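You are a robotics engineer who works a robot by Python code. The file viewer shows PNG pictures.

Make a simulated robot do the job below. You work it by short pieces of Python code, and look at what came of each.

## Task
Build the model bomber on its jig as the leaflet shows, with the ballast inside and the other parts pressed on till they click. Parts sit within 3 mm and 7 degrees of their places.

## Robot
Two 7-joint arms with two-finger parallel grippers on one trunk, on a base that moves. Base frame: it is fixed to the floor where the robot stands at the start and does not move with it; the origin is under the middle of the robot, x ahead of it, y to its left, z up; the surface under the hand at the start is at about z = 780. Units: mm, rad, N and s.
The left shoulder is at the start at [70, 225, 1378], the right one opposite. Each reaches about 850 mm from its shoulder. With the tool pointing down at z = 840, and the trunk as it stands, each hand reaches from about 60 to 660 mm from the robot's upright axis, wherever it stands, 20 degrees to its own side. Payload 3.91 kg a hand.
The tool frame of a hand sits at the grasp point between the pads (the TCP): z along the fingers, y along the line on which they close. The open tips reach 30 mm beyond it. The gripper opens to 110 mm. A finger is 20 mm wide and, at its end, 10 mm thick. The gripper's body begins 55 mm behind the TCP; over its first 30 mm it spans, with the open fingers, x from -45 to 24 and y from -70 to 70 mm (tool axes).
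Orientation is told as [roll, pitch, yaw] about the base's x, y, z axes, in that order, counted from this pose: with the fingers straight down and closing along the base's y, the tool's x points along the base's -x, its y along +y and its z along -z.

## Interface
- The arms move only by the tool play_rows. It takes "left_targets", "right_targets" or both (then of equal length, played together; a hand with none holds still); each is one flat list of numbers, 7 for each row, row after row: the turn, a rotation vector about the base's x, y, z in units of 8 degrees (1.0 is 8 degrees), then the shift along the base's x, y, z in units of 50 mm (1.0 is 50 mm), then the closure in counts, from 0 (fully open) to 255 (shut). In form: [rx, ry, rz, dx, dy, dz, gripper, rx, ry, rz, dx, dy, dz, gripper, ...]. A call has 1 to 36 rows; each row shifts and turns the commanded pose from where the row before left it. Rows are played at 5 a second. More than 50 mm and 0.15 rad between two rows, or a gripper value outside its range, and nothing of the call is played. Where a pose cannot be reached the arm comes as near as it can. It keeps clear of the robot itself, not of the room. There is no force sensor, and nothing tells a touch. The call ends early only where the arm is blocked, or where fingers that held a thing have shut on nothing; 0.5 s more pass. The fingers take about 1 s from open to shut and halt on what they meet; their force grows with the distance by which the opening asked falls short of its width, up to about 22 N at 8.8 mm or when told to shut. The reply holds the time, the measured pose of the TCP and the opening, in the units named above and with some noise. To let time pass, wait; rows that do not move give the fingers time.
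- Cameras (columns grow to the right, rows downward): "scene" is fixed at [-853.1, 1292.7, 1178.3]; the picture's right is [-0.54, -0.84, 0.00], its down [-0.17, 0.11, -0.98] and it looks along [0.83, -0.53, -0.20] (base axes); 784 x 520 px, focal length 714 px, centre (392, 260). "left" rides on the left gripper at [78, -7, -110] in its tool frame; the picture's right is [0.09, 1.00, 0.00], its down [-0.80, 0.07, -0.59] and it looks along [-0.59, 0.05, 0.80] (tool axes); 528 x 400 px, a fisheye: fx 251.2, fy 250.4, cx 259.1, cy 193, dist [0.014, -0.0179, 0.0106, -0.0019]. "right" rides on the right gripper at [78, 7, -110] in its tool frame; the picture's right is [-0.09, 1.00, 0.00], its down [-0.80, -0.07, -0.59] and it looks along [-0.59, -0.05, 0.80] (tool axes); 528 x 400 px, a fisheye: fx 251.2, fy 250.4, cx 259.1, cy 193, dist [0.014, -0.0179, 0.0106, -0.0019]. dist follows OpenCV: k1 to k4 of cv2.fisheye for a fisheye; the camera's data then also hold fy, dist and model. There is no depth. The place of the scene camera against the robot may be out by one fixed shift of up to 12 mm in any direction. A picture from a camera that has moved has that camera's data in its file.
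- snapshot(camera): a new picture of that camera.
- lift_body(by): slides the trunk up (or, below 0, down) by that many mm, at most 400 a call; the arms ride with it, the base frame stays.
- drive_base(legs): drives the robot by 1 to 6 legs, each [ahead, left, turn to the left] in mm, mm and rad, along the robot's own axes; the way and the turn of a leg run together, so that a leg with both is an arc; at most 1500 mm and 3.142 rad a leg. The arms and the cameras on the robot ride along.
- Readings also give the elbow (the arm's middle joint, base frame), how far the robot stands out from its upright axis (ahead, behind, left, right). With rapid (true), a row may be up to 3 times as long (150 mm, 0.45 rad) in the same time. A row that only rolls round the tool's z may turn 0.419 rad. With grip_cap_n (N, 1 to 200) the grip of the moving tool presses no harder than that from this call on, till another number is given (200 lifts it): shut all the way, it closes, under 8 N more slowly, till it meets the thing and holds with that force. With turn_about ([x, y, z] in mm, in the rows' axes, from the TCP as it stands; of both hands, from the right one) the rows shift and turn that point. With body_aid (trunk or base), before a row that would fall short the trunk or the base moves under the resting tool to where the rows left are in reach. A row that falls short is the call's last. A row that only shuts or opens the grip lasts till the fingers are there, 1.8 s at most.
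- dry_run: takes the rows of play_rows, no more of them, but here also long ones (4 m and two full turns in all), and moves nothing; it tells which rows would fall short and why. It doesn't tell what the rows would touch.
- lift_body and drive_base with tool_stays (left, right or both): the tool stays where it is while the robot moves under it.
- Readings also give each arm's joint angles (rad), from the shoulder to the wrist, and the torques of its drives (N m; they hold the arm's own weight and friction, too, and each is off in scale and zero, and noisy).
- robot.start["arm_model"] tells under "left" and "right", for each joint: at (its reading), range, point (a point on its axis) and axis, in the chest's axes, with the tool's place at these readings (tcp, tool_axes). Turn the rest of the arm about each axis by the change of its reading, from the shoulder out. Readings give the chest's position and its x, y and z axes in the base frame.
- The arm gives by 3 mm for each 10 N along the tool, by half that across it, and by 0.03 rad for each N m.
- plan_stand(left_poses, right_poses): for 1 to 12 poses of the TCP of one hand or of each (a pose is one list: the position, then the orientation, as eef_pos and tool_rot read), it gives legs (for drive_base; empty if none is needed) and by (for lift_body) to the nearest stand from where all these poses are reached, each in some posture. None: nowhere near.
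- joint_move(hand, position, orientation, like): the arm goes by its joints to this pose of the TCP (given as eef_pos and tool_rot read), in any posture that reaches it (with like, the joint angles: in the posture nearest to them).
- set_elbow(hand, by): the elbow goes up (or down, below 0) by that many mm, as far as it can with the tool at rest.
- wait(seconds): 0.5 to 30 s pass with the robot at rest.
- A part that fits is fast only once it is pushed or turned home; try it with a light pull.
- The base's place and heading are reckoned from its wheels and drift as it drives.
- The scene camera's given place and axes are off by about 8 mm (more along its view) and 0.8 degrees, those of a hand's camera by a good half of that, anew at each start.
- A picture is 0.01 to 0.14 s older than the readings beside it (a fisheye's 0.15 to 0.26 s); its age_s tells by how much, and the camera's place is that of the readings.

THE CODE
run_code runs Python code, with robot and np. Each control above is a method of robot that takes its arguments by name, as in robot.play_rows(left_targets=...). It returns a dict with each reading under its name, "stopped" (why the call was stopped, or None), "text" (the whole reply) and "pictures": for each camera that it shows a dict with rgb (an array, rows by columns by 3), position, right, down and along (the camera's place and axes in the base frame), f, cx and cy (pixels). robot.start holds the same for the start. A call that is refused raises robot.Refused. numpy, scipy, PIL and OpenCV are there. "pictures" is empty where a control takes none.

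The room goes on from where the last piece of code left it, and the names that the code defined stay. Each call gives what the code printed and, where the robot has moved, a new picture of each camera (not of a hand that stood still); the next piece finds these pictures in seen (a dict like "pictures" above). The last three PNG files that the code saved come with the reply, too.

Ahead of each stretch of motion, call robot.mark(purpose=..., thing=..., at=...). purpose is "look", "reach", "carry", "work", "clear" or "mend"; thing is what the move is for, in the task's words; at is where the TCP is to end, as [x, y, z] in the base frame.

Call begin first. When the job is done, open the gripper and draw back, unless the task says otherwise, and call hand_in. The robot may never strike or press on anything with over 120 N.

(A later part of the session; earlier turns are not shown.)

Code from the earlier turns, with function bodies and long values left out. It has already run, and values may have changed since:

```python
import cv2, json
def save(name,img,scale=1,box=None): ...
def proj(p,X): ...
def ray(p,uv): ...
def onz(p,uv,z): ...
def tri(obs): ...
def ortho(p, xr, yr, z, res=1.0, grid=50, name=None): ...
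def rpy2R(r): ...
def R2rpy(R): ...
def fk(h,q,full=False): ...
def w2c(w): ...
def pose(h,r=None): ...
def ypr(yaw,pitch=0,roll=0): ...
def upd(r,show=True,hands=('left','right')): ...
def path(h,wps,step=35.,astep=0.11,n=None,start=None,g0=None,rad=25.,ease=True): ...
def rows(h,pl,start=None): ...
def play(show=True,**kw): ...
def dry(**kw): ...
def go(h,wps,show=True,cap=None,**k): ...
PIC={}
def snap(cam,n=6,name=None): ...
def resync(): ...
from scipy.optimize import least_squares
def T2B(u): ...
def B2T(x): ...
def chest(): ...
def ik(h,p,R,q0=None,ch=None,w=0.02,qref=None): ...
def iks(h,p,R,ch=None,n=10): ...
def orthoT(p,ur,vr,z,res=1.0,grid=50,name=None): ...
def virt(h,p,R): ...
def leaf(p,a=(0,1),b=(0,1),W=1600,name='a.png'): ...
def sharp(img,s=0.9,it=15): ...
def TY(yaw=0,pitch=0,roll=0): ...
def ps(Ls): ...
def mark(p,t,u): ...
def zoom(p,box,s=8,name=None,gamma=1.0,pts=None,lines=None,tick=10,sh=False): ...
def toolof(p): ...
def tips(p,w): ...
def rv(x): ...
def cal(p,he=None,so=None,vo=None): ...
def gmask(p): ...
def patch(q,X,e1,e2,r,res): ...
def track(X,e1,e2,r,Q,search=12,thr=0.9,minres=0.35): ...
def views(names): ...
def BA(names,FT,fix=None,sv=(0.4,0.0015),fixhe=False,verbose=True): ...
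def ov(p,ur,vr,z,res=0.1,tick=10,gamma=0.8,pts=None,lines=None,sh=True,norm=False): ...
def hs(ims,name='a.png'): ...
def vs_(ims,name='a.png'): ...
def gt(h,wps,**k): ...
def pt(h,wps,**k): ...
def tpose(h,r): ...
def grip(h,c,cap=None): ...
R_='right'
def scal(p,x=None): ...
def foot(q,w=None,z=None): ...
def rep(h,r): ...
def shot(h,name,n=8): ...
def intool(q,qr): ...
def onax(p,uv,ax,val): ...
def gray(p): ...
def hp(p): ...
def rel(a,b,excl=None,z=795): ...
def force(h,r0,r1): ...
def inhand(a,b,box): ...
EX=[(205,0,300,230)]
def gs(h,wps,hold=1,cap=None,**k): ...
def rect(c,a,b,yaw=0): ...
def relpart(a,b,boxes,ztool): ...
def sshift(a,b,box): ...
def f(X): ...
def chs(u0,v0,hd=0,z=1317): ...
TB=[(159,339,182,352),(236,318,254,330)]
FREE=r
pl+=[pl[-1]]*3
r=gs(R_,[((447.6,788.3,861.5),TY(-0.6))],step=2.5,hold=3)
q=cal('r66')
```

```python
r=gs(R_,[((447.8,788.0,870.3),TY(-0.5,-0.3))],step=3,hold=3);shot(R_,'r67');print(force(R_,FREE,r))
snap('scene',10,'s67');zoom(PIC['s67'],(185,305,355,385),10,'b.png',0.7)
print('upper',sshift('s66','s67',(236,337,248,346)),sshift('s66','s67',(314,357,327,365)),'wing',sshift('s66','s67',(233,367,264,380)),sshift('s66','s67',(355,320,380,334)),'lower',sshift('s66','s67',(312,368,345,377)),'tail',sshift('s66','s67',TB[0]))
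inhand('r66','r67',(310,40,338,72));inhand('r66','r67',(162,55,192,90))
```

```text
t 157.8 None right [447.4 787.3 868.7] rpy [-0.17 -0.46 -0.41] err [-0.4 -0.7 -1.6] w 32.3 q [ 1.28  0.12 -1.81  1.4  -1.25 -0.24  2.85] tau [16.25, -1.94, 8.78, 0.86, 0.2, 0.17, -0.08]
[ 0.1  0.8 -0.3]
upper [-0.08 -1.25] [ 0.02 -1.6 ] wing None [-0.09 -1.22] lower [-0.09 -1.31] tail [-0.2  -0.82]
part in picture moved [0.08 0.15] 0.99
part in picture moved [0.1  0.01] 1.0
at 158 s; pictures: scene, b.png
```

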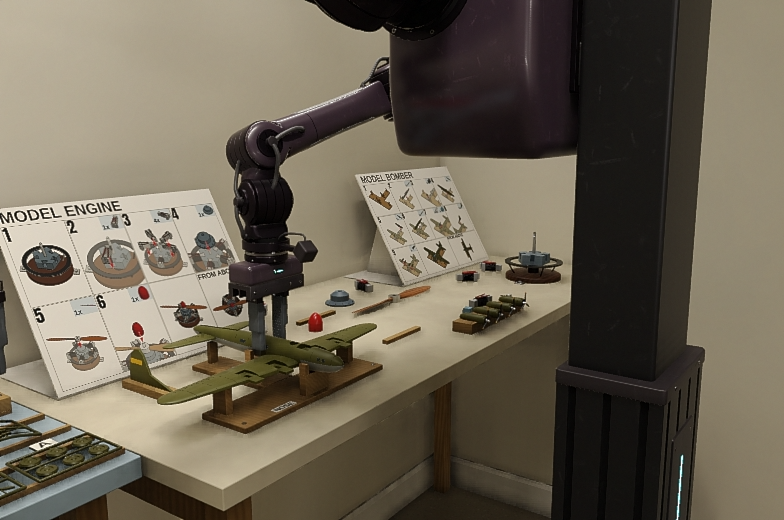

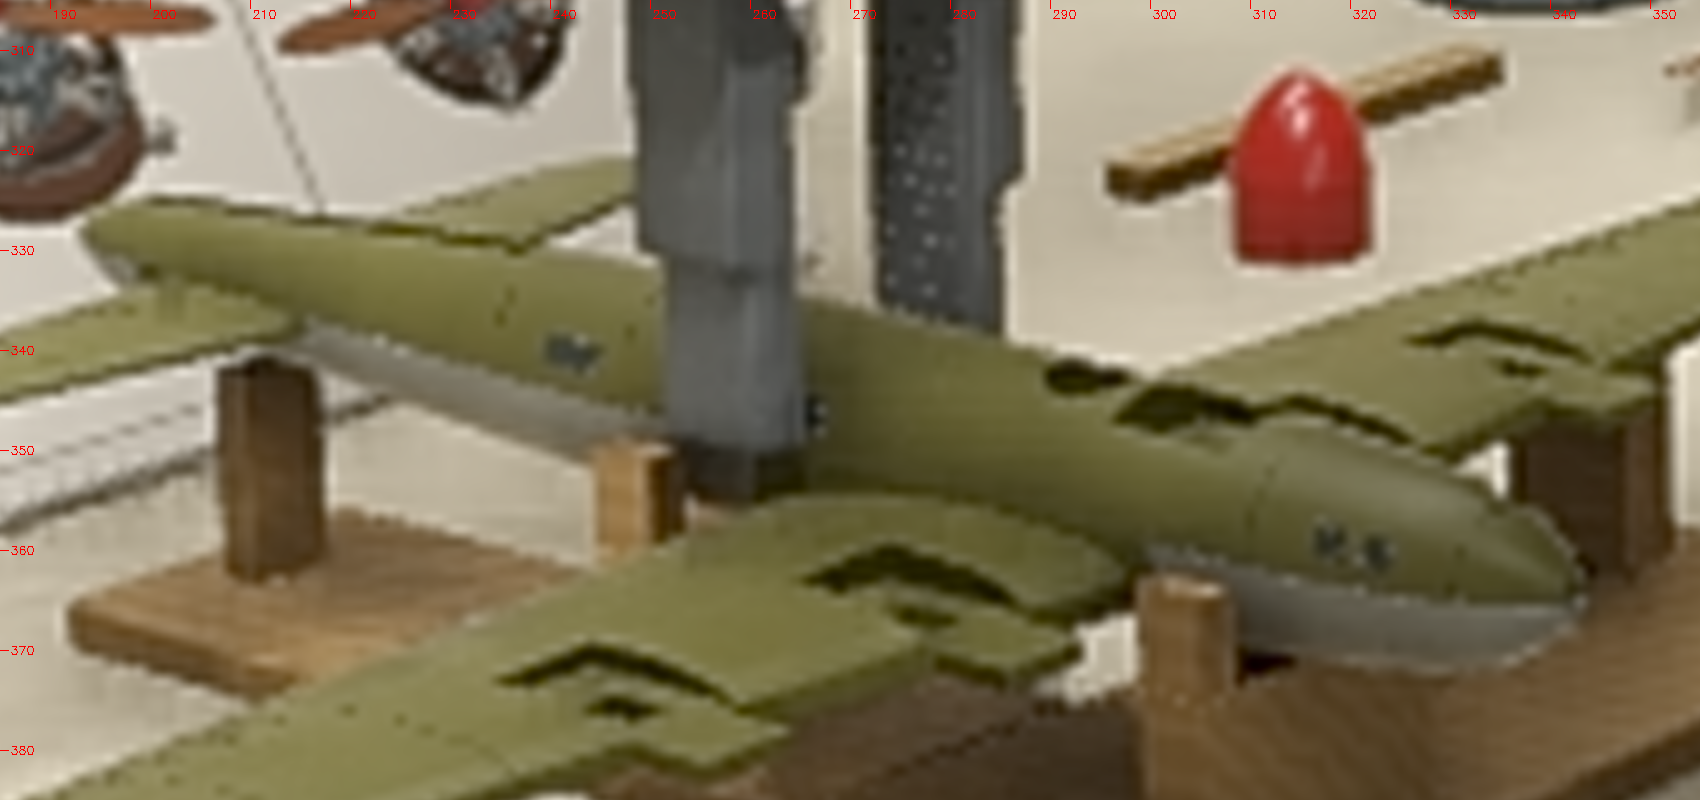

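```python
gs(R_,[((447.8,787.6,866.3),TY(-0.3,-0.3))],step=2,hold=0)
mark('clear','upper fuselage half',(440,770,915))
grip(R_,w2c(46))
gs(R_,[((447.8,787.6,905),TY(0)),((430,750,925),TY(5),w2c(34))],step=28,rad=12,hold=4);shot(R_,'r68');snap('scene',6,'s68')
print('lower',sshift('s66','s68',(312,368,345,377)),'tail',sshift('s66','s68',TB[0]),'tip',sshift('s66','s68',(355,320,380,334)))
hs([ov('r68',(335,590),(750,820),850,0.2)],'a.png')
W6=[((385,160,895),TY(26)),((378,110,865),TY(28)),((378,110,842),TY(28))]
dry(right=pt(R_,W6+[((378,110,814),TY(28))],step=45))
dry(right=pt(R_,[((378,110,880),TY(28)),((394,787,900),TY(0)),((394,787,880),TY(0)),((371,787,900),TY(0)),((371,787,875),TY(0))],step=48))
hs([ov(k,(350,420),(75,145),790,0.16) for k in ('r13','r12','r47','l0')],'b.png')
```

```text
t 158.8 None right [447.7 787.6 868.8] rpy [-0.06 -0.46 -0.41] err [-0.1  0.   2.5] w 32.3 q [ 1.28  0.12 -1.81  1.4  -1.25 -0.25  2.85] tau [13.69, -0.19, 7.08, 0.34, 0.01, 0.21, -0.06]
t 159.8 None right [448.2 786.8 865.6] rpy [-0.17 -0.29 -0.41] err [ 0.4 -0.8 -0.7] w 46.1 q [ 1.28  0.12 -1.81  1.4  -1.24 -0.25  2.85] tau [16.36, -1.74, 8.53, 1.07, 0.06, 0.12, -0.01]
t 161.6 None right [430.4 749.8 924.7] rpy [-0.23  0.06  5.09] err [ 0.4 -0.2 -0.3] w 33.8 q [ 1.41  0.27 -1.79  1.68 -1.32 -0.19  2.88] tau [15.17, -0.66, 8.72, 0.35, 0.1, 0.16, -0.02]
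lower [-0.02  0.01] tail [-0.02 -0.02] tip [-0.03  0.03]
every row is in reach
every row is in reach
at 162 s; pictures: scene, right, a.png, b.png
```

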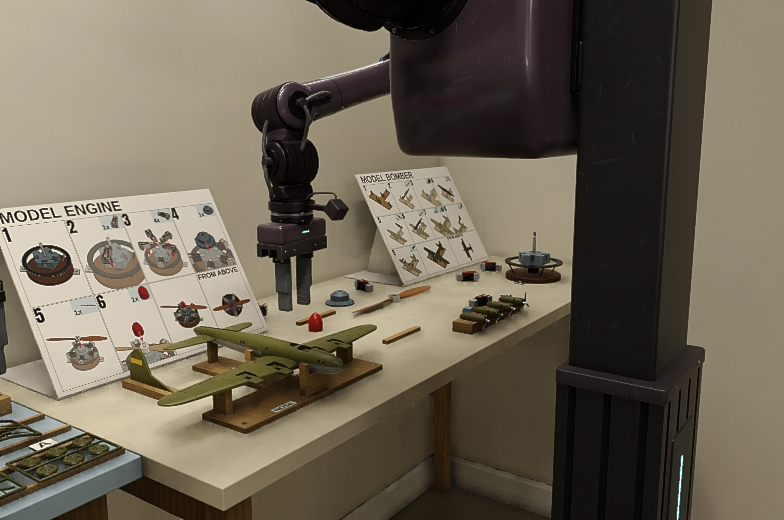

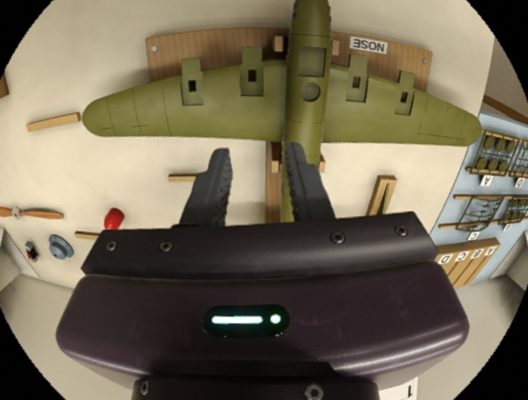

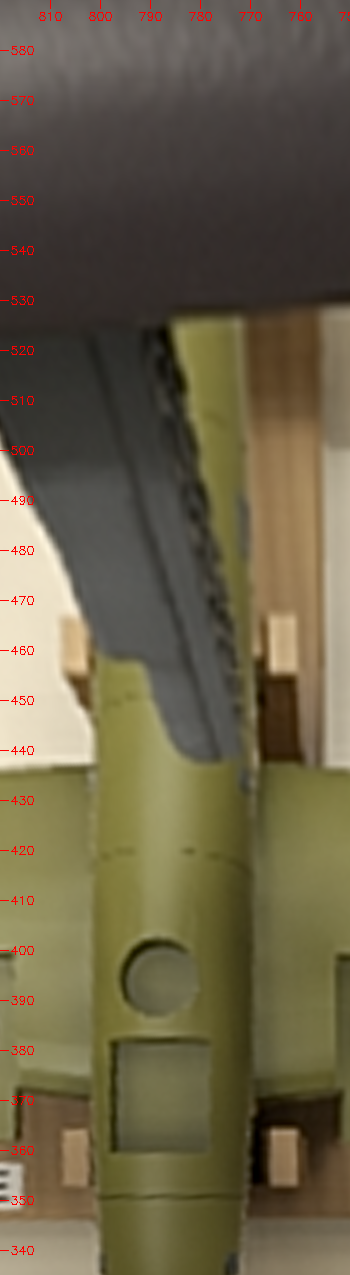

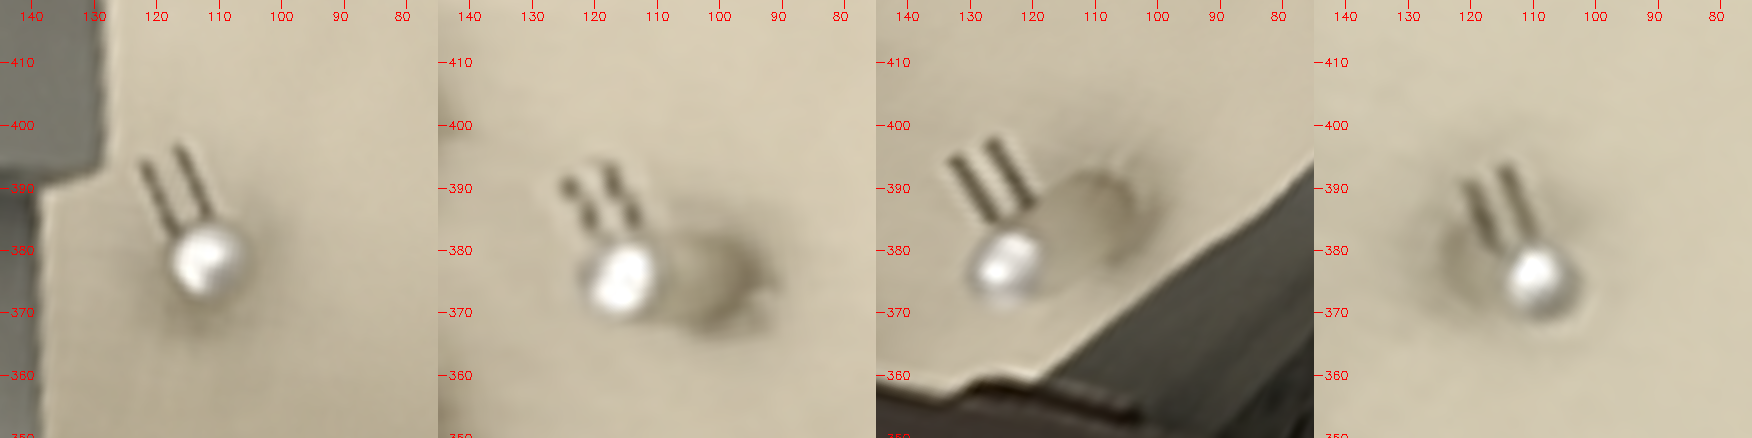

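```python
mark('reach','turret',(378,111,818))
r=gs(R_,[((385,160,895),TY(24)),((379,112,865),TY(25)),((379,112,838),TY(25))],step=45,rad=15,hold=4);shot(R_,'r69');q=cal('r69');print(q['t'],np.degrees(R2rpy(q['R'])));FREE=r
hs([ov('r69',(345,425),(72,150),z,0.1,lines=foot(q),gamma=1) for z in (780,793)],'a.png')
```

```text
t 166.7 None right [378.8 112.2 838.9] rpy [ 0.17  0.   24.97] err [-0.2  0.2  0.9] w 33.8 q [ 1.27  1.28 -2.09  0.96 -0.82  0.35  0.97] tau [9.83, 5.92, 5.7, -3.4, 0.05, 0.02, 0.0]
[378.70042842 111.83216365 838.74477571] [ 0.14706761 -0.00156959 25.0325851 ]
at 167 s; pictures: scene, right, a.png
```

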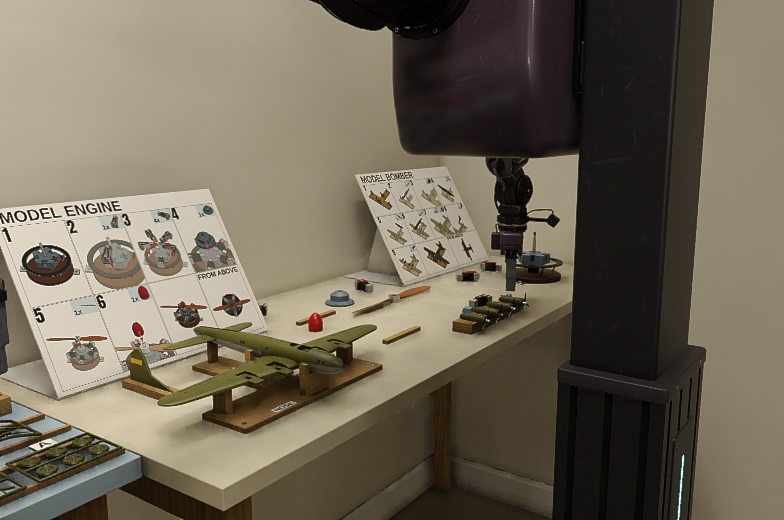

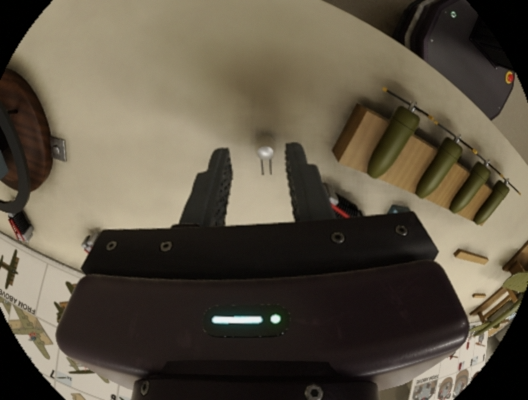

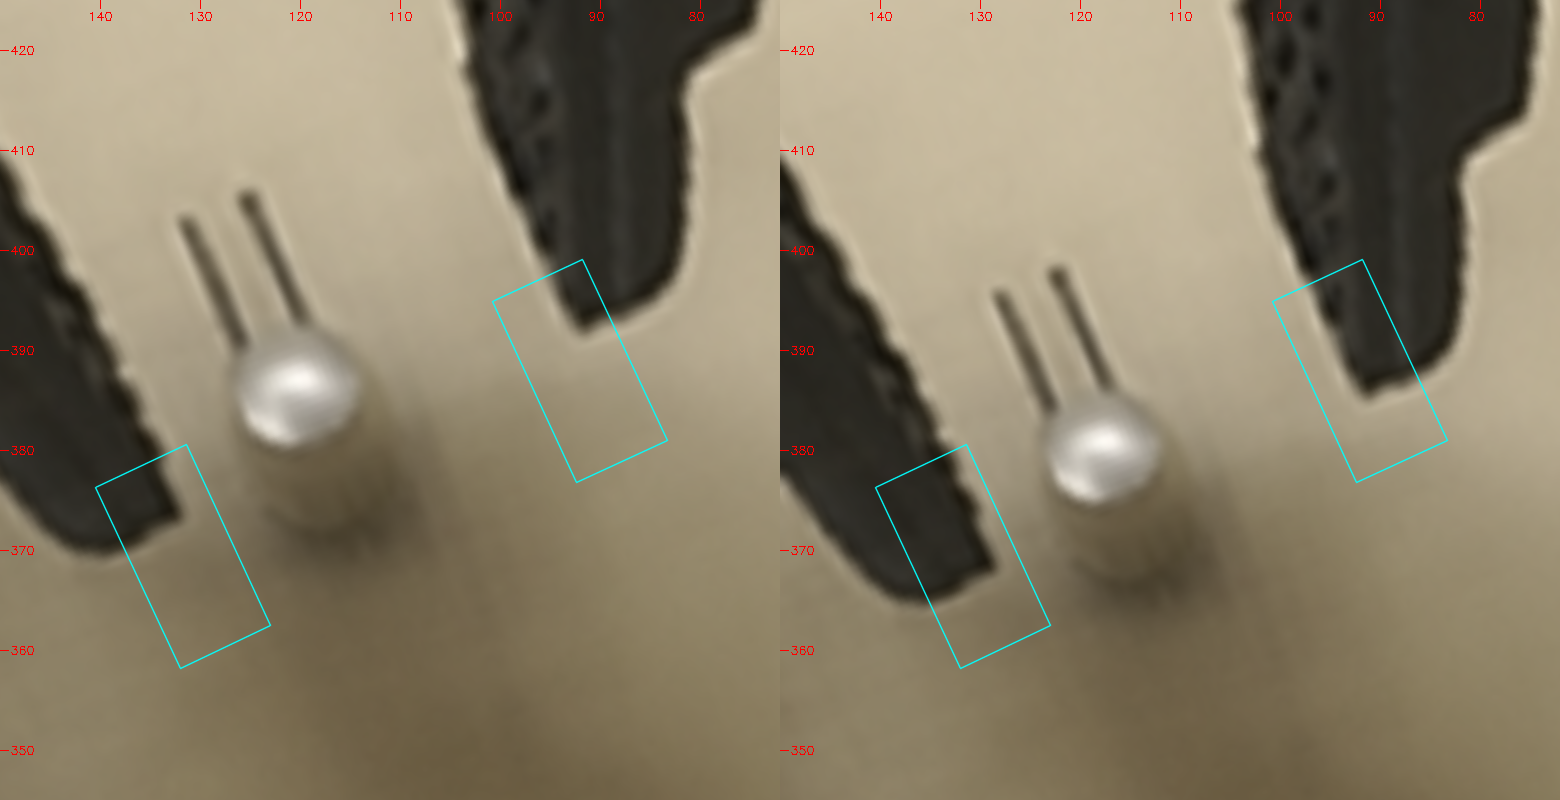

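```python
r=gs(R_,[((378.5,117.1,830),TY(23.8)),((378.5,117.1,815.8),TY(23.8))],step=7,rad=3,hold=3);shot(R_,'r70');q=cal('r70');print(q['t'])
g=PIC['r70']['rgb'][150:185,240:276].mean(2);print(g.max(),np.unravel_index(g.argmax(),g.shape))
hs([ov('r70',(345,425),(78,156),z,0.1,lines=foot(q),gamma=0.8) for z in (780,797)],'a.png')
```

```text
t 168.3 None right [378.4 116.3 816.1] rpy [ 0.11  0.   24.28] err [-0.1 -0.8  0.3] w 33.8 q [ 1.19  1.23 -2.08  0.92 -0.75  0.38  1.03] tau [10.05, 7.05, 4.87, -3.68, 0.07, 0.11, -0.04]
[378.44347963 116.36132787 816.05042509]
189.66667 (np.int64(18), np.int64(18))
at 168 s; pictures: scene, right, a.png
```

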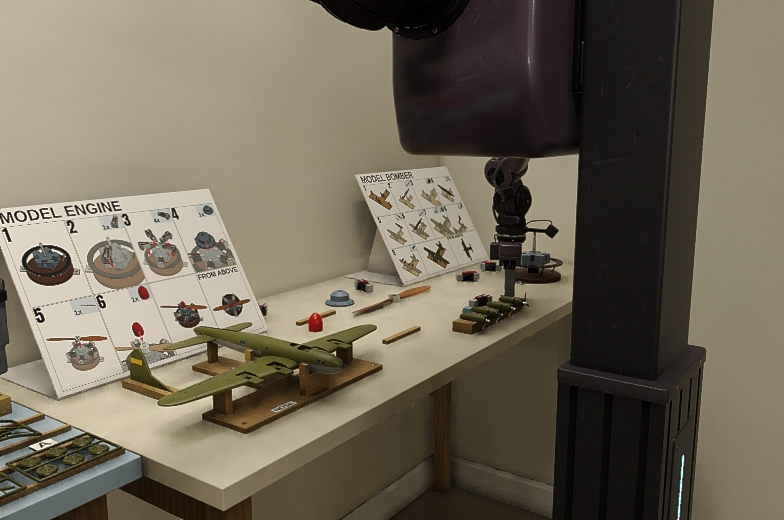

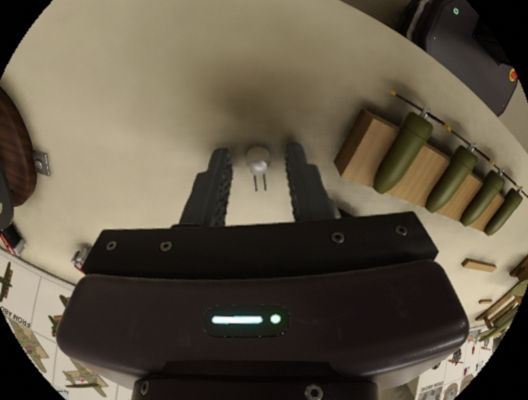

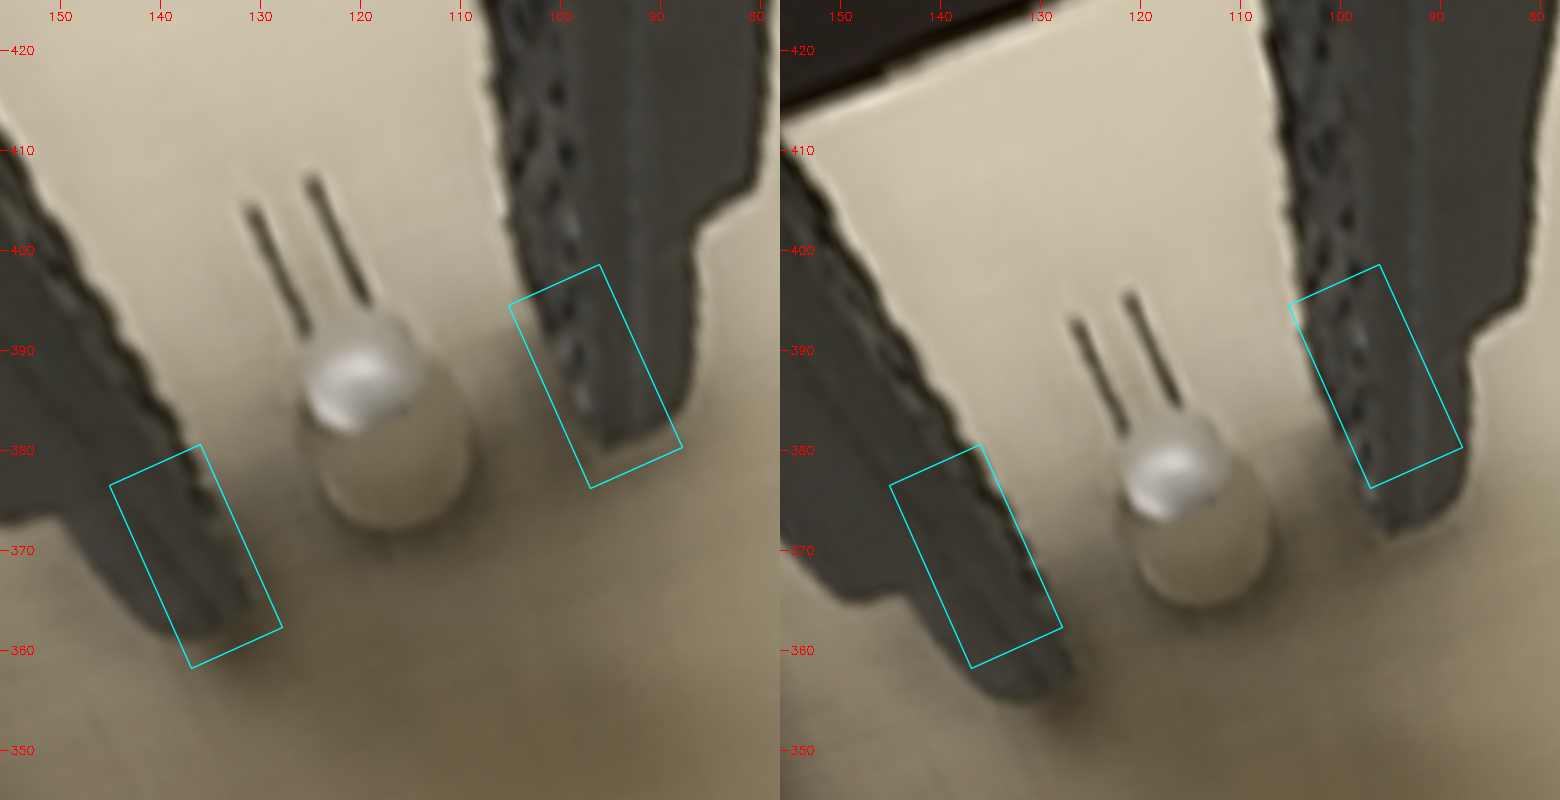

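```python
r=grip(R_,255);shot(R_,'r71')
if 12<r['right_gripper_width']<16:
    mark('carry','turret',(393,787.3,880))
    r=gs(R_,[((379,120,870),TY(23)),((390,400,915),TY(14)),((393,750,915),TY(0)),((393,787.5,905),TY(-0.3)),((393,787.5,893),TY(-0.3))],step=42,rad=14,hold=4);shot(R_,'r72');q=cal('r72');print(q['t'],np.degrees(R2rpy(q['R'])));FREE=r
    def circ(c,r): a=np.linspace(0,2*np.pi,40);return np.array(c)+r*np.stack([np.cos(a),np.sin(a)]+([0*a] if len(c)==3 else []),1)
    q1=cal('r71');b1=q1['t']+q1['R']@[-1.3,0,36.1];b=q['t']+q['R']@[-1.3,0,36.1];print(b)
    hs([ov('r71',(350,420),(92,142),780,0.1,lines=[circ(b1,7.5)]),ov('r72',(350,430),(762,812),b[2],0.1,lines=[circ(b,7.5)]),ov('r72',(350,430),(762,812),850.5,0.1)],'a.png')
```

```text
t 169.1 None right [379.8 115.6 816.5] rpy [ 0.   -0.06 23.77] err [ 1.3 -1.5  0.7] w 13.7 q [ 1.19  1.24 -2.08  0.92 -0.75  0.37  1.03] tau [9.7, 6.96, 4.89, -3.24, 0.08, 0.08, -0.03]
t 174.6 None right [394.5 788.5 893.3] rpy [ 0.06  0.   -0.36] err [1.5 1.  0.3] w 13.7 q [ 1.26  0.17 -1.75  1.62 -1.35 -0.32  3.02] tau [14.35, -0.88, 8.6, 1.81, 0.02, 0.09, 0.0]
[394.91544088 787.54824246 893.31712039] [ 0.06697435 -0.01596256 -0.24664153]
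[396.22566776 787.58480078 857.21750863]
at 175 s; pictures: scene, right, a.png
```

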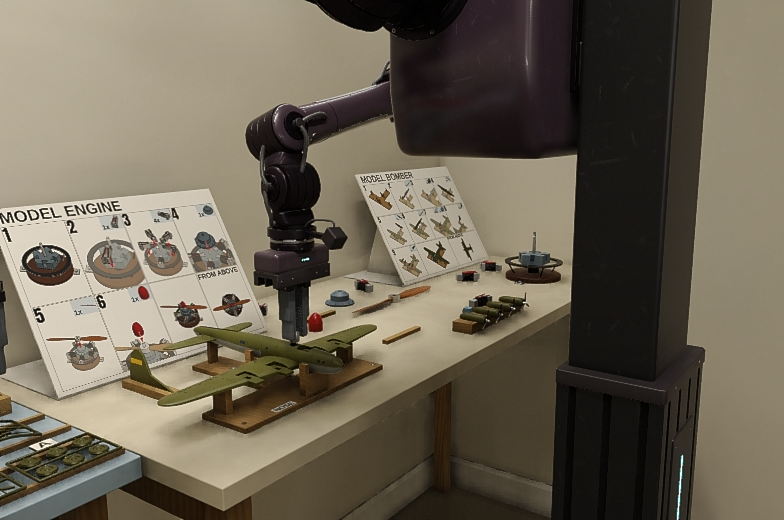

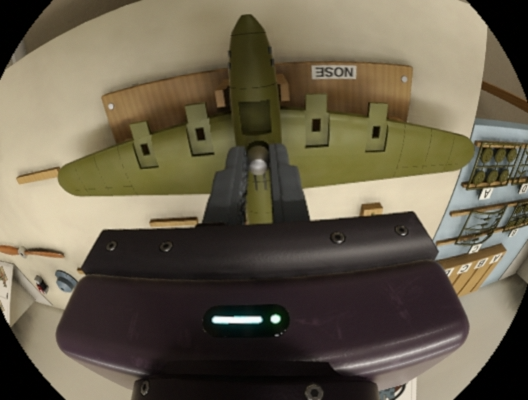

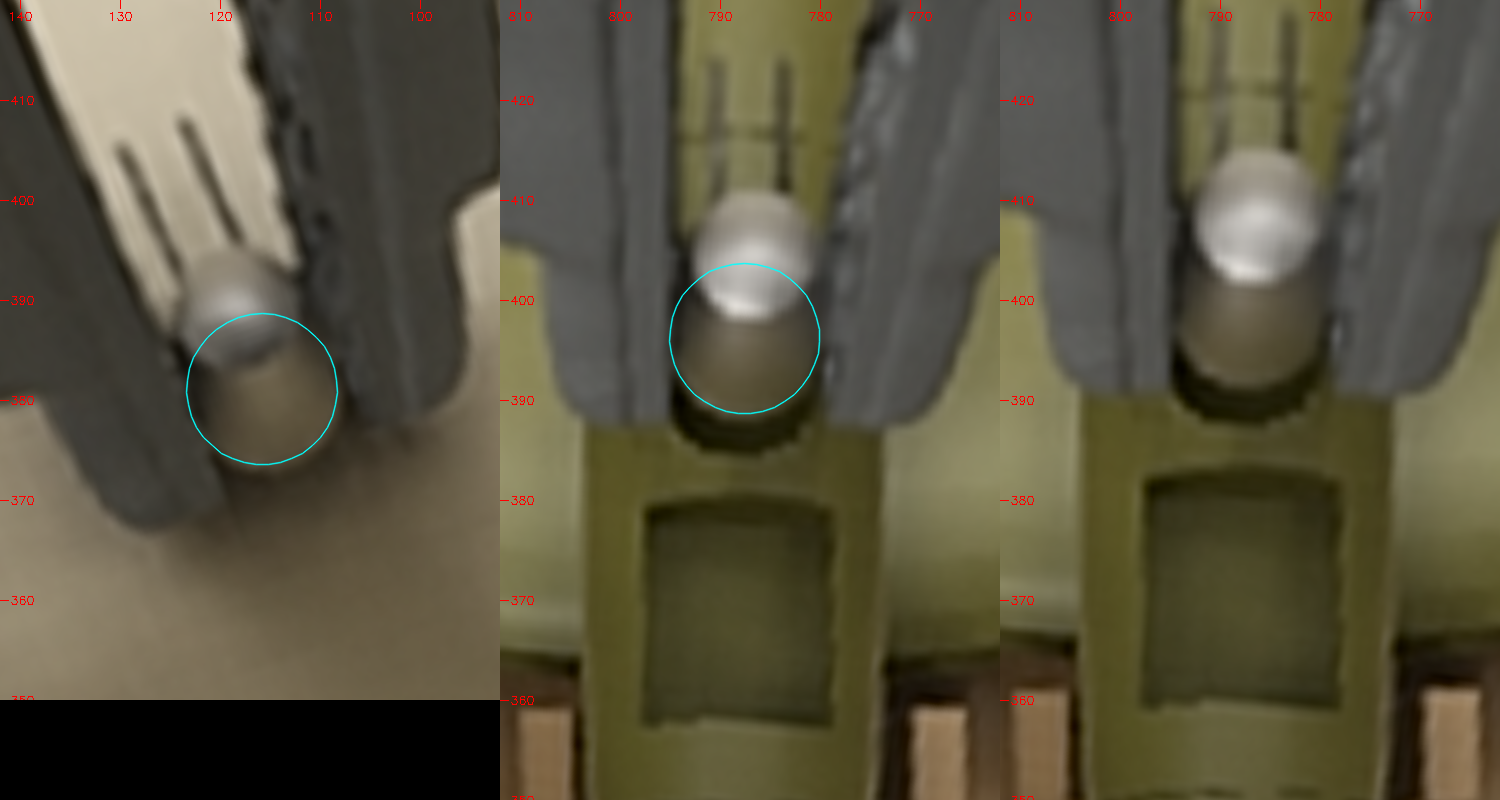

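```python
mark('work','turret',(394,787.4,881))
r=gs(R_,[((392.5,787.4,890),TY(-0.3)),((392.5,787.4,884),TY(-0.3))],step=2.5,rad=1,hold=3);shot(R_,'r73');q=cal('r73');print(q['t'],force(R_,FREE,r))
TX=[(235,135,280,230)];rel('r72','r73',TX,z=825)
hs([ov('r73',(350,430),(762,812),851.5,0.1)],'a.png')
```

```text
t 176.5 None right [393.9 787.  884.5] rpy [ 0.06  0.   -0.36] err [ 1.4 -0.4  0.5] w 13.7 q [ 1.25  0.17 -1.76  1.61 -1.33 -0.33  3.  ] tau [14.72, -1.19, 8.39, 1.52, 0.1, 0.12, -0.03]
[393.88180905 786.70780207 884.3875072 ] [ 0.3  0.3 -0.6]
moved [-1.17 -0.22 -8.34] [ 0.12 -0.07 -0.07] n 198 res 0.23
at 177 s; pictures: scene, right, a.png
```

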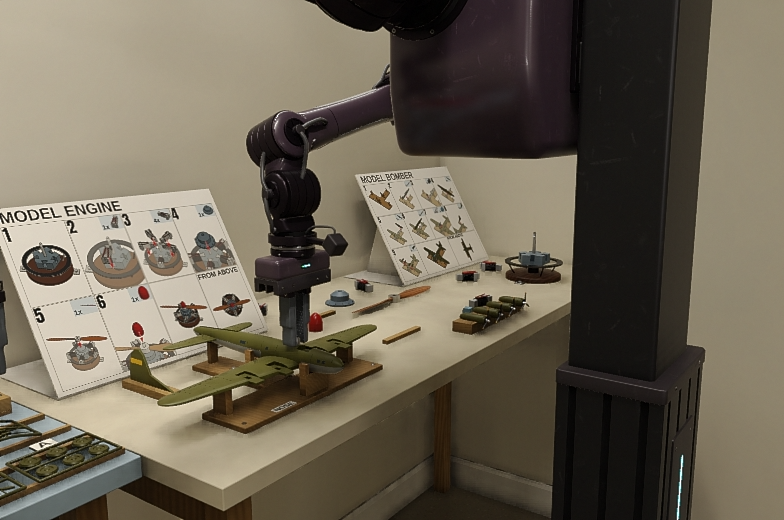

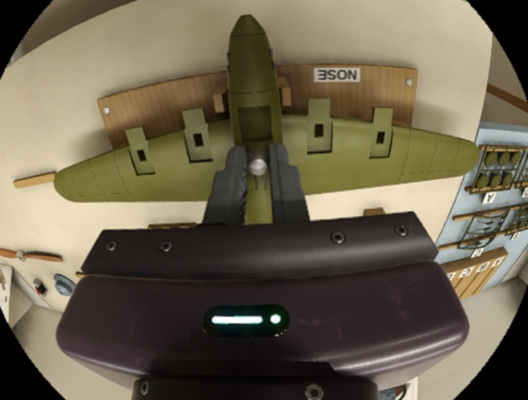

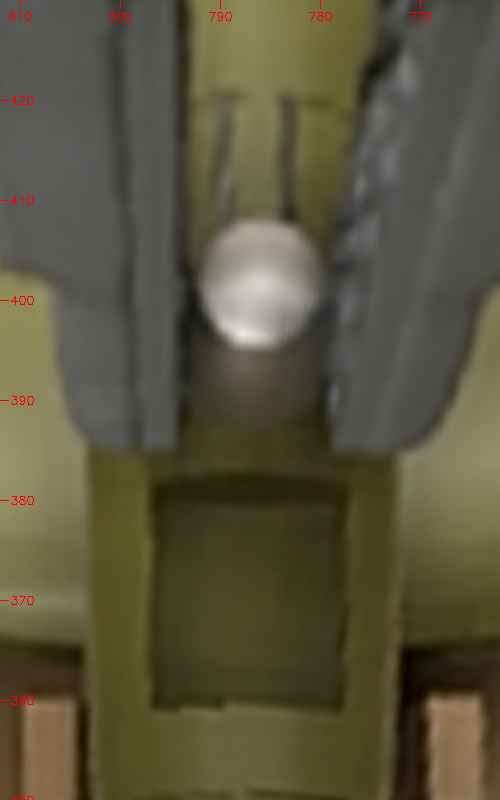

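```python
FREE=r
r=gs(R_,[((392.5,787.4,876),TY(-0.3))],step=2.2,hold=3);shot(R_,'r74');print(cal('r74')['t'],force(R_,FREE,r));snap('scene',6,'s74')
x=rel('r73','r74',TX,z=825);inhand('r73','r74',(248,157,269,190))
zs=884+x[2];print('seat at cmd',zs)
if -5.5<x[2]<-1.5:
    r=gs(R_,[((392.5,787.4,zs+1.3),TY(-0.3))],step=2.5,hold=3);shot(R_,'r75');print(force(R_,FREE,r));snap('scene',6,'s75')
    print('lower',sshift('s74','s75',(312,368,345,377)),'tip',sshift('s74','s75',(355,320,380,334)),'hand',sshift('s74','s75',(254,245,330,285)))
    inhand('r74','r75',(248,157,269,190));inhand('r74','r75',(305,115,335,155));inhand('r74','r75',(180,120,214,162))
```

```text
t 178.4 None right [395.2 788.4 882.1] rpy [ 0.06 -0.29 -0.3 ] err [2.7 1.  6.1] w 13.7 q [ 1.24  0.16 -1.76  1.6  -1.33 -0.34  3.  ] tau [10.02, -1.14, 4.74, 0.25, 0.63, 0.2, -0.05]
[395.35597031 787.89668112 882.39292799] [ -0.    2.3 -15.7]
moved [-0.63  0.37 -2.53] [-0.05 -0.35 -0.04] n 199 res 0.14
part in picture moved [0.01 1.03] 0.98
seat at cmd 881.474390723936
t 180.4 None right [393.6 788.  883.2] rpy [ 0.06  0.   -0.3 ] err [1.1 0.6 0.4] w 13.7 q [ 1.24  0.17 -1.76  1.61 -1.33 -0.34  3.  ] tau [14.39, -2.12, 8.59, 1.7, 0.13, 0.43, 0.0]
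[-1.2  0.5  0.6]
lower [ 0.13 -0.06] tip [-0.11 -0.01] hand [ 0.2  -0.73]
part in picture moved [-0.01  0.08] 0.99
part in picture moved [-0.47  0.38] 0.98
part in picture moved [0.19 0.62] 0.99
at 180 s; pictures: scene
```

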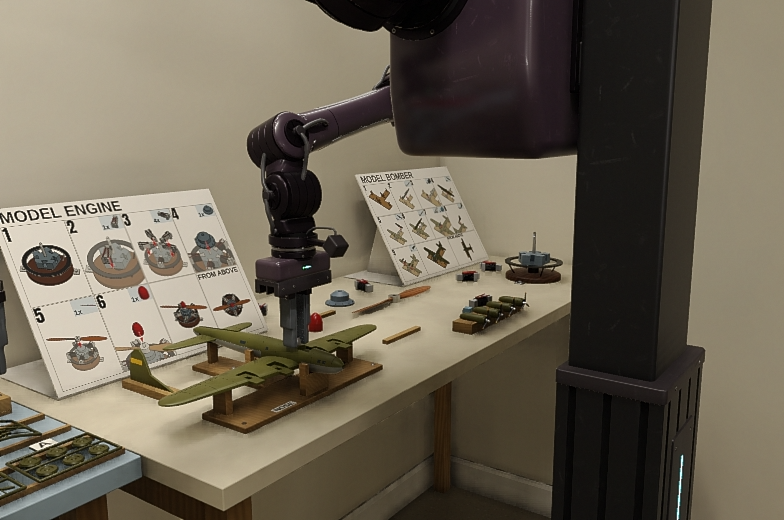

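```python
rel('r74','r75',TX,z=825)
hs([zoom(PIC[k],(235,125,282,200),8.5,None,0.55,sh=True) for k in ('r72','r73','r74','r75')],'a.png')
hs([zoom(PIC[k],(275,325,320,360),18,None,0.6) for k in ('s74','s75')],'b.png')
for a,b in (('r72','r73'),('r73','r74'),('r74','r75')):
    inhand(a,b,(250,158,267,172));inhand(a,b,(251,180,268,194))
```

```text
moved [-0.57  0.11  0.53] [ 0.03  0.21 -0.04] n 197 res 0.1
part in picture moved [-0.01 -0.03] 0.99
part in picture moved [ 0.06 -0.02] 0.87
part in picture moved [0.01 1.05] 0.99
part in picture moved [0.16 1.44] 0.86
part in picture moved [0.02 0.06] 1.0
part in picture moved [0.   0.19] 0.95
at 180 s; pictures: a.png, b.png
```

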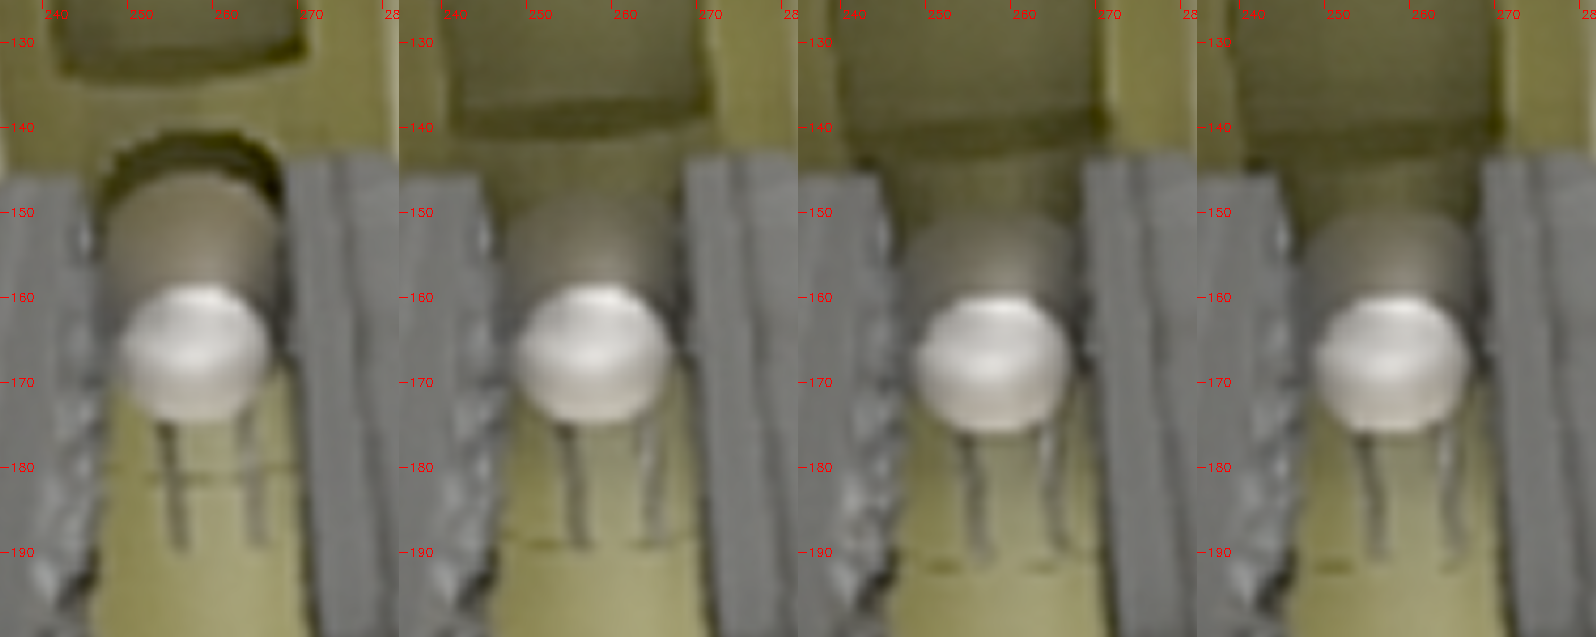

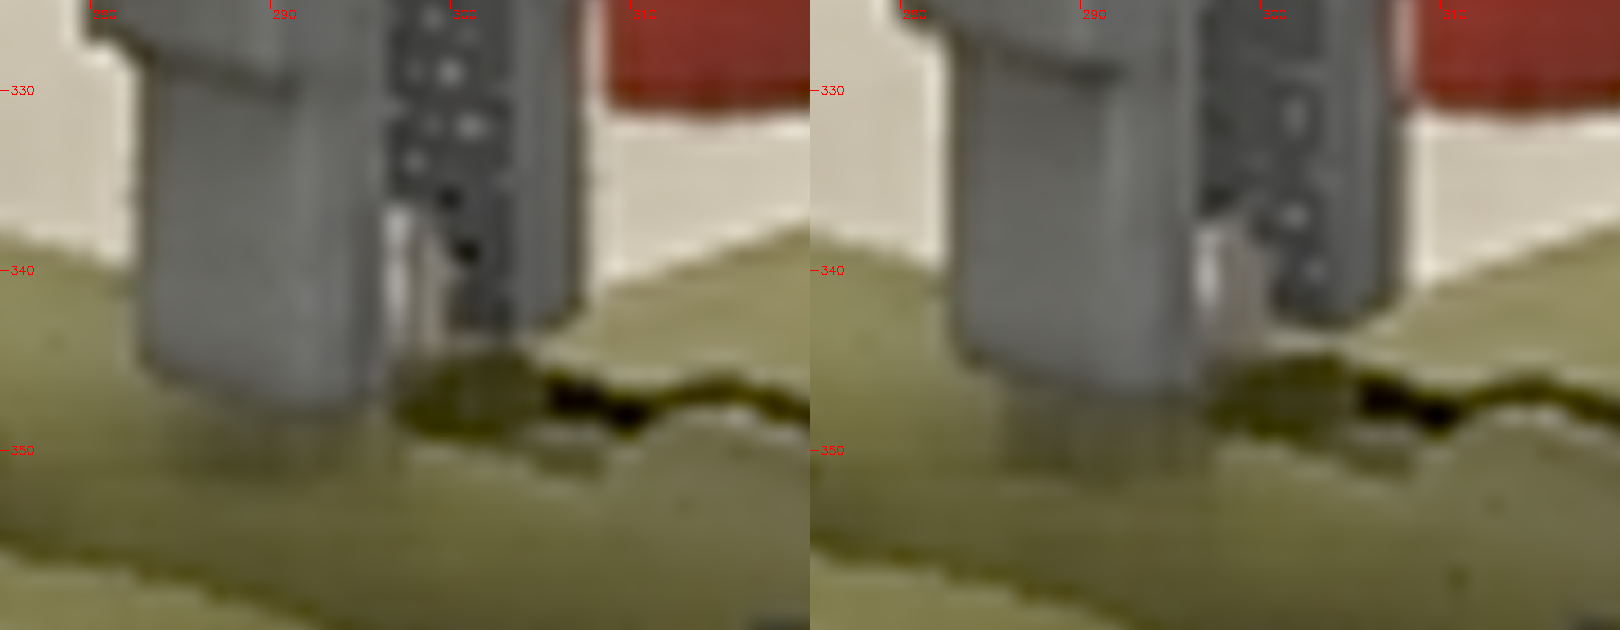

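```python
def relw(a,b,excl,show=True):
    """motion of the TCP against the model, by features on the wing"""
    A,B=cal(a),cal(b);m=1-np.maximum(gmask(PIC[a]),gmask(PIC[b]));m=cv2.erode(m,np.ones((7,7),np.uint8))
    for (x0,y0,x1,y1) in excl: m[y0:y1,x0:x1]=0
    yy,xx=np.mgrid[:400,:528];X=onz(A,np.stack([xx,yy],-1),831);dv=abs(X[...,1]-787)
    m[~((dv>22)&(dv<200)&(X[...,0]>374+dv*0.125)&(X[...,0]<444-dv*0.08))]=0
    ga,gb=hp(A),hp(B);p0=cv2.goodFeaturesToTrack(ga,80,0.03,4,mask=m)
    p1,st,er=cv2.calcOpticalFlowPyrLK(ga,gb,p0,None,winSize=(9,9),maxLevel=2);ok=st.ravel()==1;p0=p0[ok,0];p1=p1[ok,0];X=onz(A,p0,831)
    def f(x):
        q=dict(A);W=rv(x[3:]);q['position']=A['t']+x[:3]+W@(A['position']-A['t'])
        for k in ('right','down','along'): q[k]=W@A[k]
        return np.r_[(proj(q,X)-p1).ravel(),x[3:]*10]
    s=least_squares(f,np.zeros(6),loss='soft_l1',f_scale=0.15)
    tip=s.x[:3]+np.cross(s.x[3:],[0,0,-32])
    if show: print('tips against model',tip.round(2),np.degrees(s.x[3:]).round(2),'n',len(X),'res',np.median(abs(s.fun)).round(2))
    return tip
relw('r73','r74',TX);relw('r73','r75',TX)
mark('work','turret',(394,787.4,881))
r=gs(R_,[((392.8,787.4,890),TY(-0.3))],step=4,hold=3);shot(R_,'r76',4);snap('scene',4,'s76');print('model',sshift('s74','s76',(312,368,345,377)));inhand('r73','r76',(250,158,267,172))
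```

```text
tips against model [-0.41  0.29 -2.66] [-0.02 -0.27 -0.11] n 30 res 0.06
tips against model [-1.09  0.51 -1.95] [-0.06  0.03 -0.28] n 30 res 0.06
t 181.9 None right [393.  787.8 891.8] rpy [ 0.17  0.   -0.3 ] err [0.2 0.4 1.8] w 13.7 q [ 1.25  0.17 -1.75  1.62 -1.35 -0.33  3.01] tau [14.3, -1.3, 8.51, 1.62, 0.18, 0.14, -0.04]
model [-0.18  0.02]
part in picture moved [-0.02  1.  ] 0.99
at 182 s; pictures: scene, right
```

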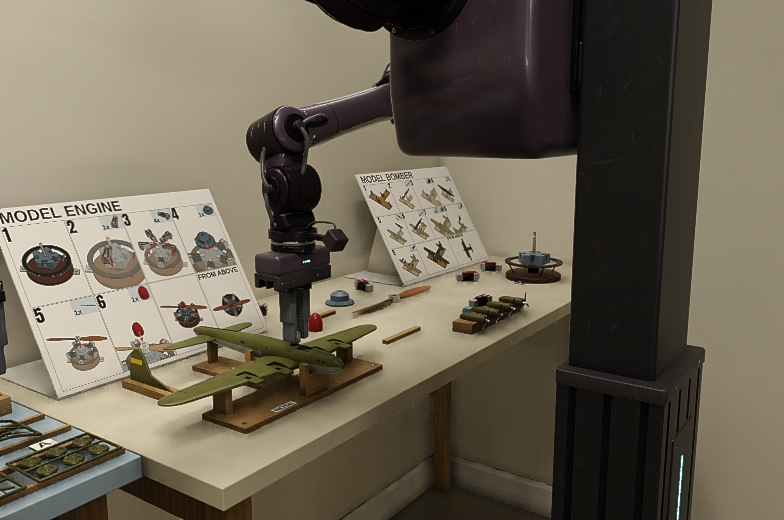

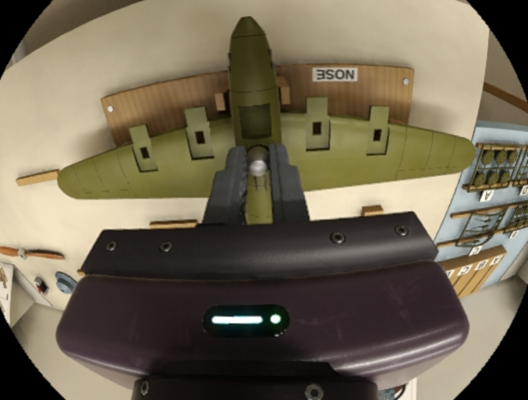

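```python
relw('r72','r76',TX)
hs([zoom(PIC[k],(238,128,280,198),14,None,0.55,sh=True) for k in ('r72','r76')],'a.png')
for k in ('r72','r76'): print(k,PIC[k]['rgb'][138:152,255:260,2].mean(1).round(0))
```

```text
tips against model [-1.38  0.03 -2.77] [-0.1   0.55 -0.13] n 27 res 0.05
r72 [24. 25. 19.  6.  3.  5.  6. 16. 31. 37. 37. 37. 38. 41.]
r76 [ 8. 14. 19. 19. 19. 20. 13.  6. 17. 34. 35. 34. 35. 37.]
at 182 s; pictures: a.png
```

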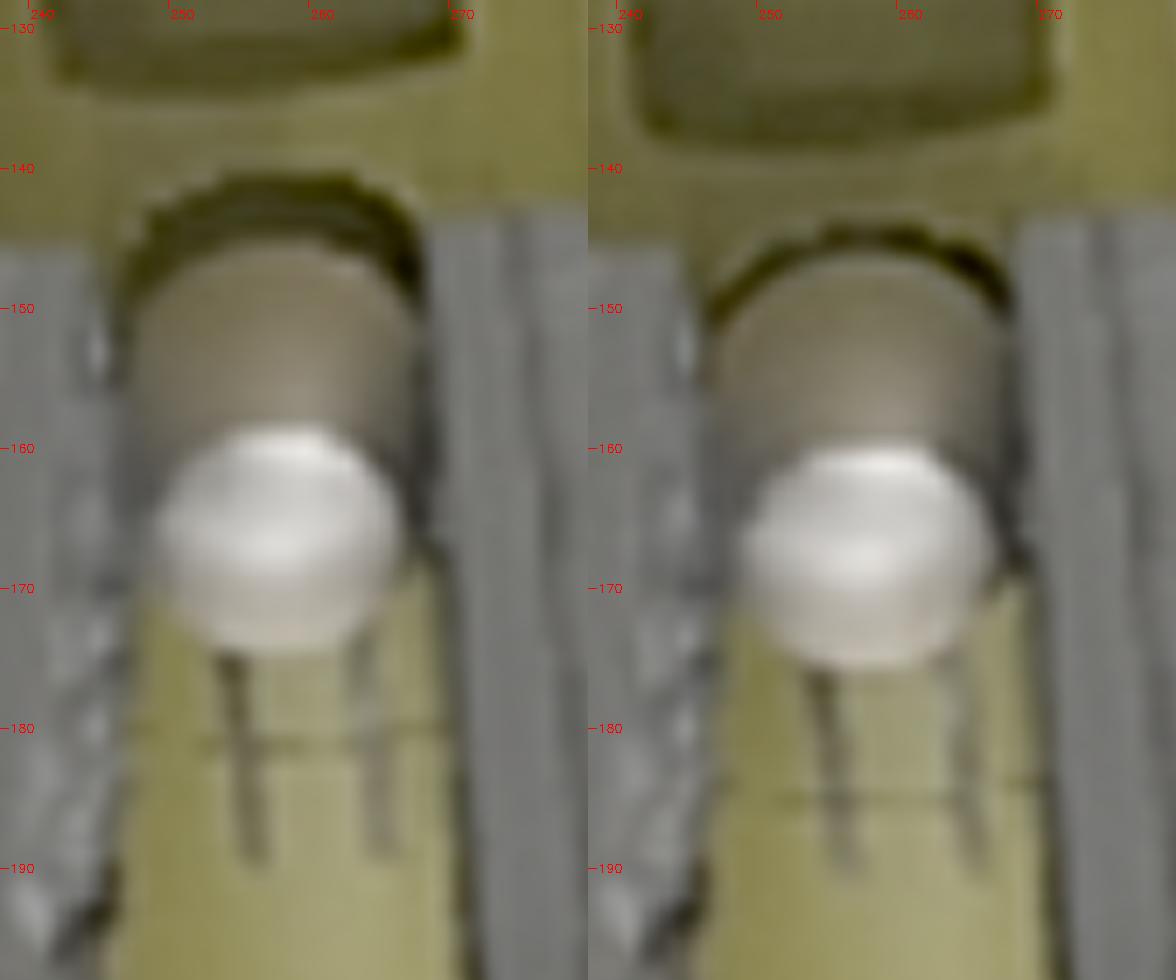

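```python
for i,z in enumerate((884,882.3,880.8,878.5)):
    r=gs(R_,[((393.3,787.4,z),TY(-0.3))],step=2.5,hold=3);k='r77%d'%i;shot(R_,k,6)
    if i==0: FREE=r
    print('  F',force(R_,FREE,r));x=relw('r73',k,TX);inhand('r73',k,(250,158,267,172))
    if i==0 and x[2]>1.2: print('not in');break
hs([zoom(PIC[k],(235,125,282,200),8.5,None,0.55,sh=True) for k in ('r770','r771','r772','r773') if k in PIC],'a.png')
```

```text
t 183.4 None right [394.2 788.3 884.8] rpy [ 0.17  0.   -0.3 ] err [0.9 0.9 0.8] w 13.7 q [ 1.24  0.17 -1.76  1.61 -1.34 -0.34  3.  ] tau [14.18, -0.98, 8.28, 2.05, 0.0, 0.22, -0.02]
  F [0. 0. 0.]
tips against model [-0.94 -0.06  0.41] [-0.02 -0.23 -0.05] n 30 res 0.05
part in picture moved [-0.    0.97] 0.99
t 184.3 None right [394.2 787.7 883.8] rpy [ 0.17  0.   -0.3 ] err [0.9 0.3 1.5] w 13.7 q [ 1.24  0.17 -1.76  1.61 -1.33 -0.34  3.  ] tau [13.62, -1.59, 7.84, 1.62, 0.13, 0.26, -0.07]
  F [ 0.1  0.8 -2.4]
tips against model [-0.91 -0.   -1.58] [-0.02 -0.26 -0.52] n 30 res 0.05
part in picture moved [0.05 1.  ] 0.99
t 185.2 None right [394.1 788.3 881.7] rpy [ 0.17 -0.11 -0.3 ] err [0.8 0.9 0.9] w 13.7 q [ 1.24  0.17 -1.76  1.6  -1.33 -0.34  3.  ] tau [13.43, -1.36, 7.69, 1.6, 0.18, 0.25, -0.04]
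  F [ 0.2  0.9 -3.1]
tips against model [-0.52  0.41 -2.46] [-0.   -0.19 -0.51] n 30 res 0.05
part in picture moved [-0.11  0.96] 0.99
t 186.1 None right [394.1 788.4 881.5] rpy [-0.06 -0.17 -0.41] err [0.8 1.  3. ] w 13.7 q [ 1.24  0.17 -1.76  1.6  -1.33 -0.34  3.  ] tau [11.35, -0.67, 6.18, 1.19, 0.47, 0.35, -0.04]
  F [ 0.2  1.8 -9.8]
tips against model [-0.44  0.47 -2.56] [-0.03 -0.26 -0.5 ] n 30 res 0.06
part in picture moved [-0.08  0.89] 0.99
at 186 s; pictures: scene, right, a.png
```

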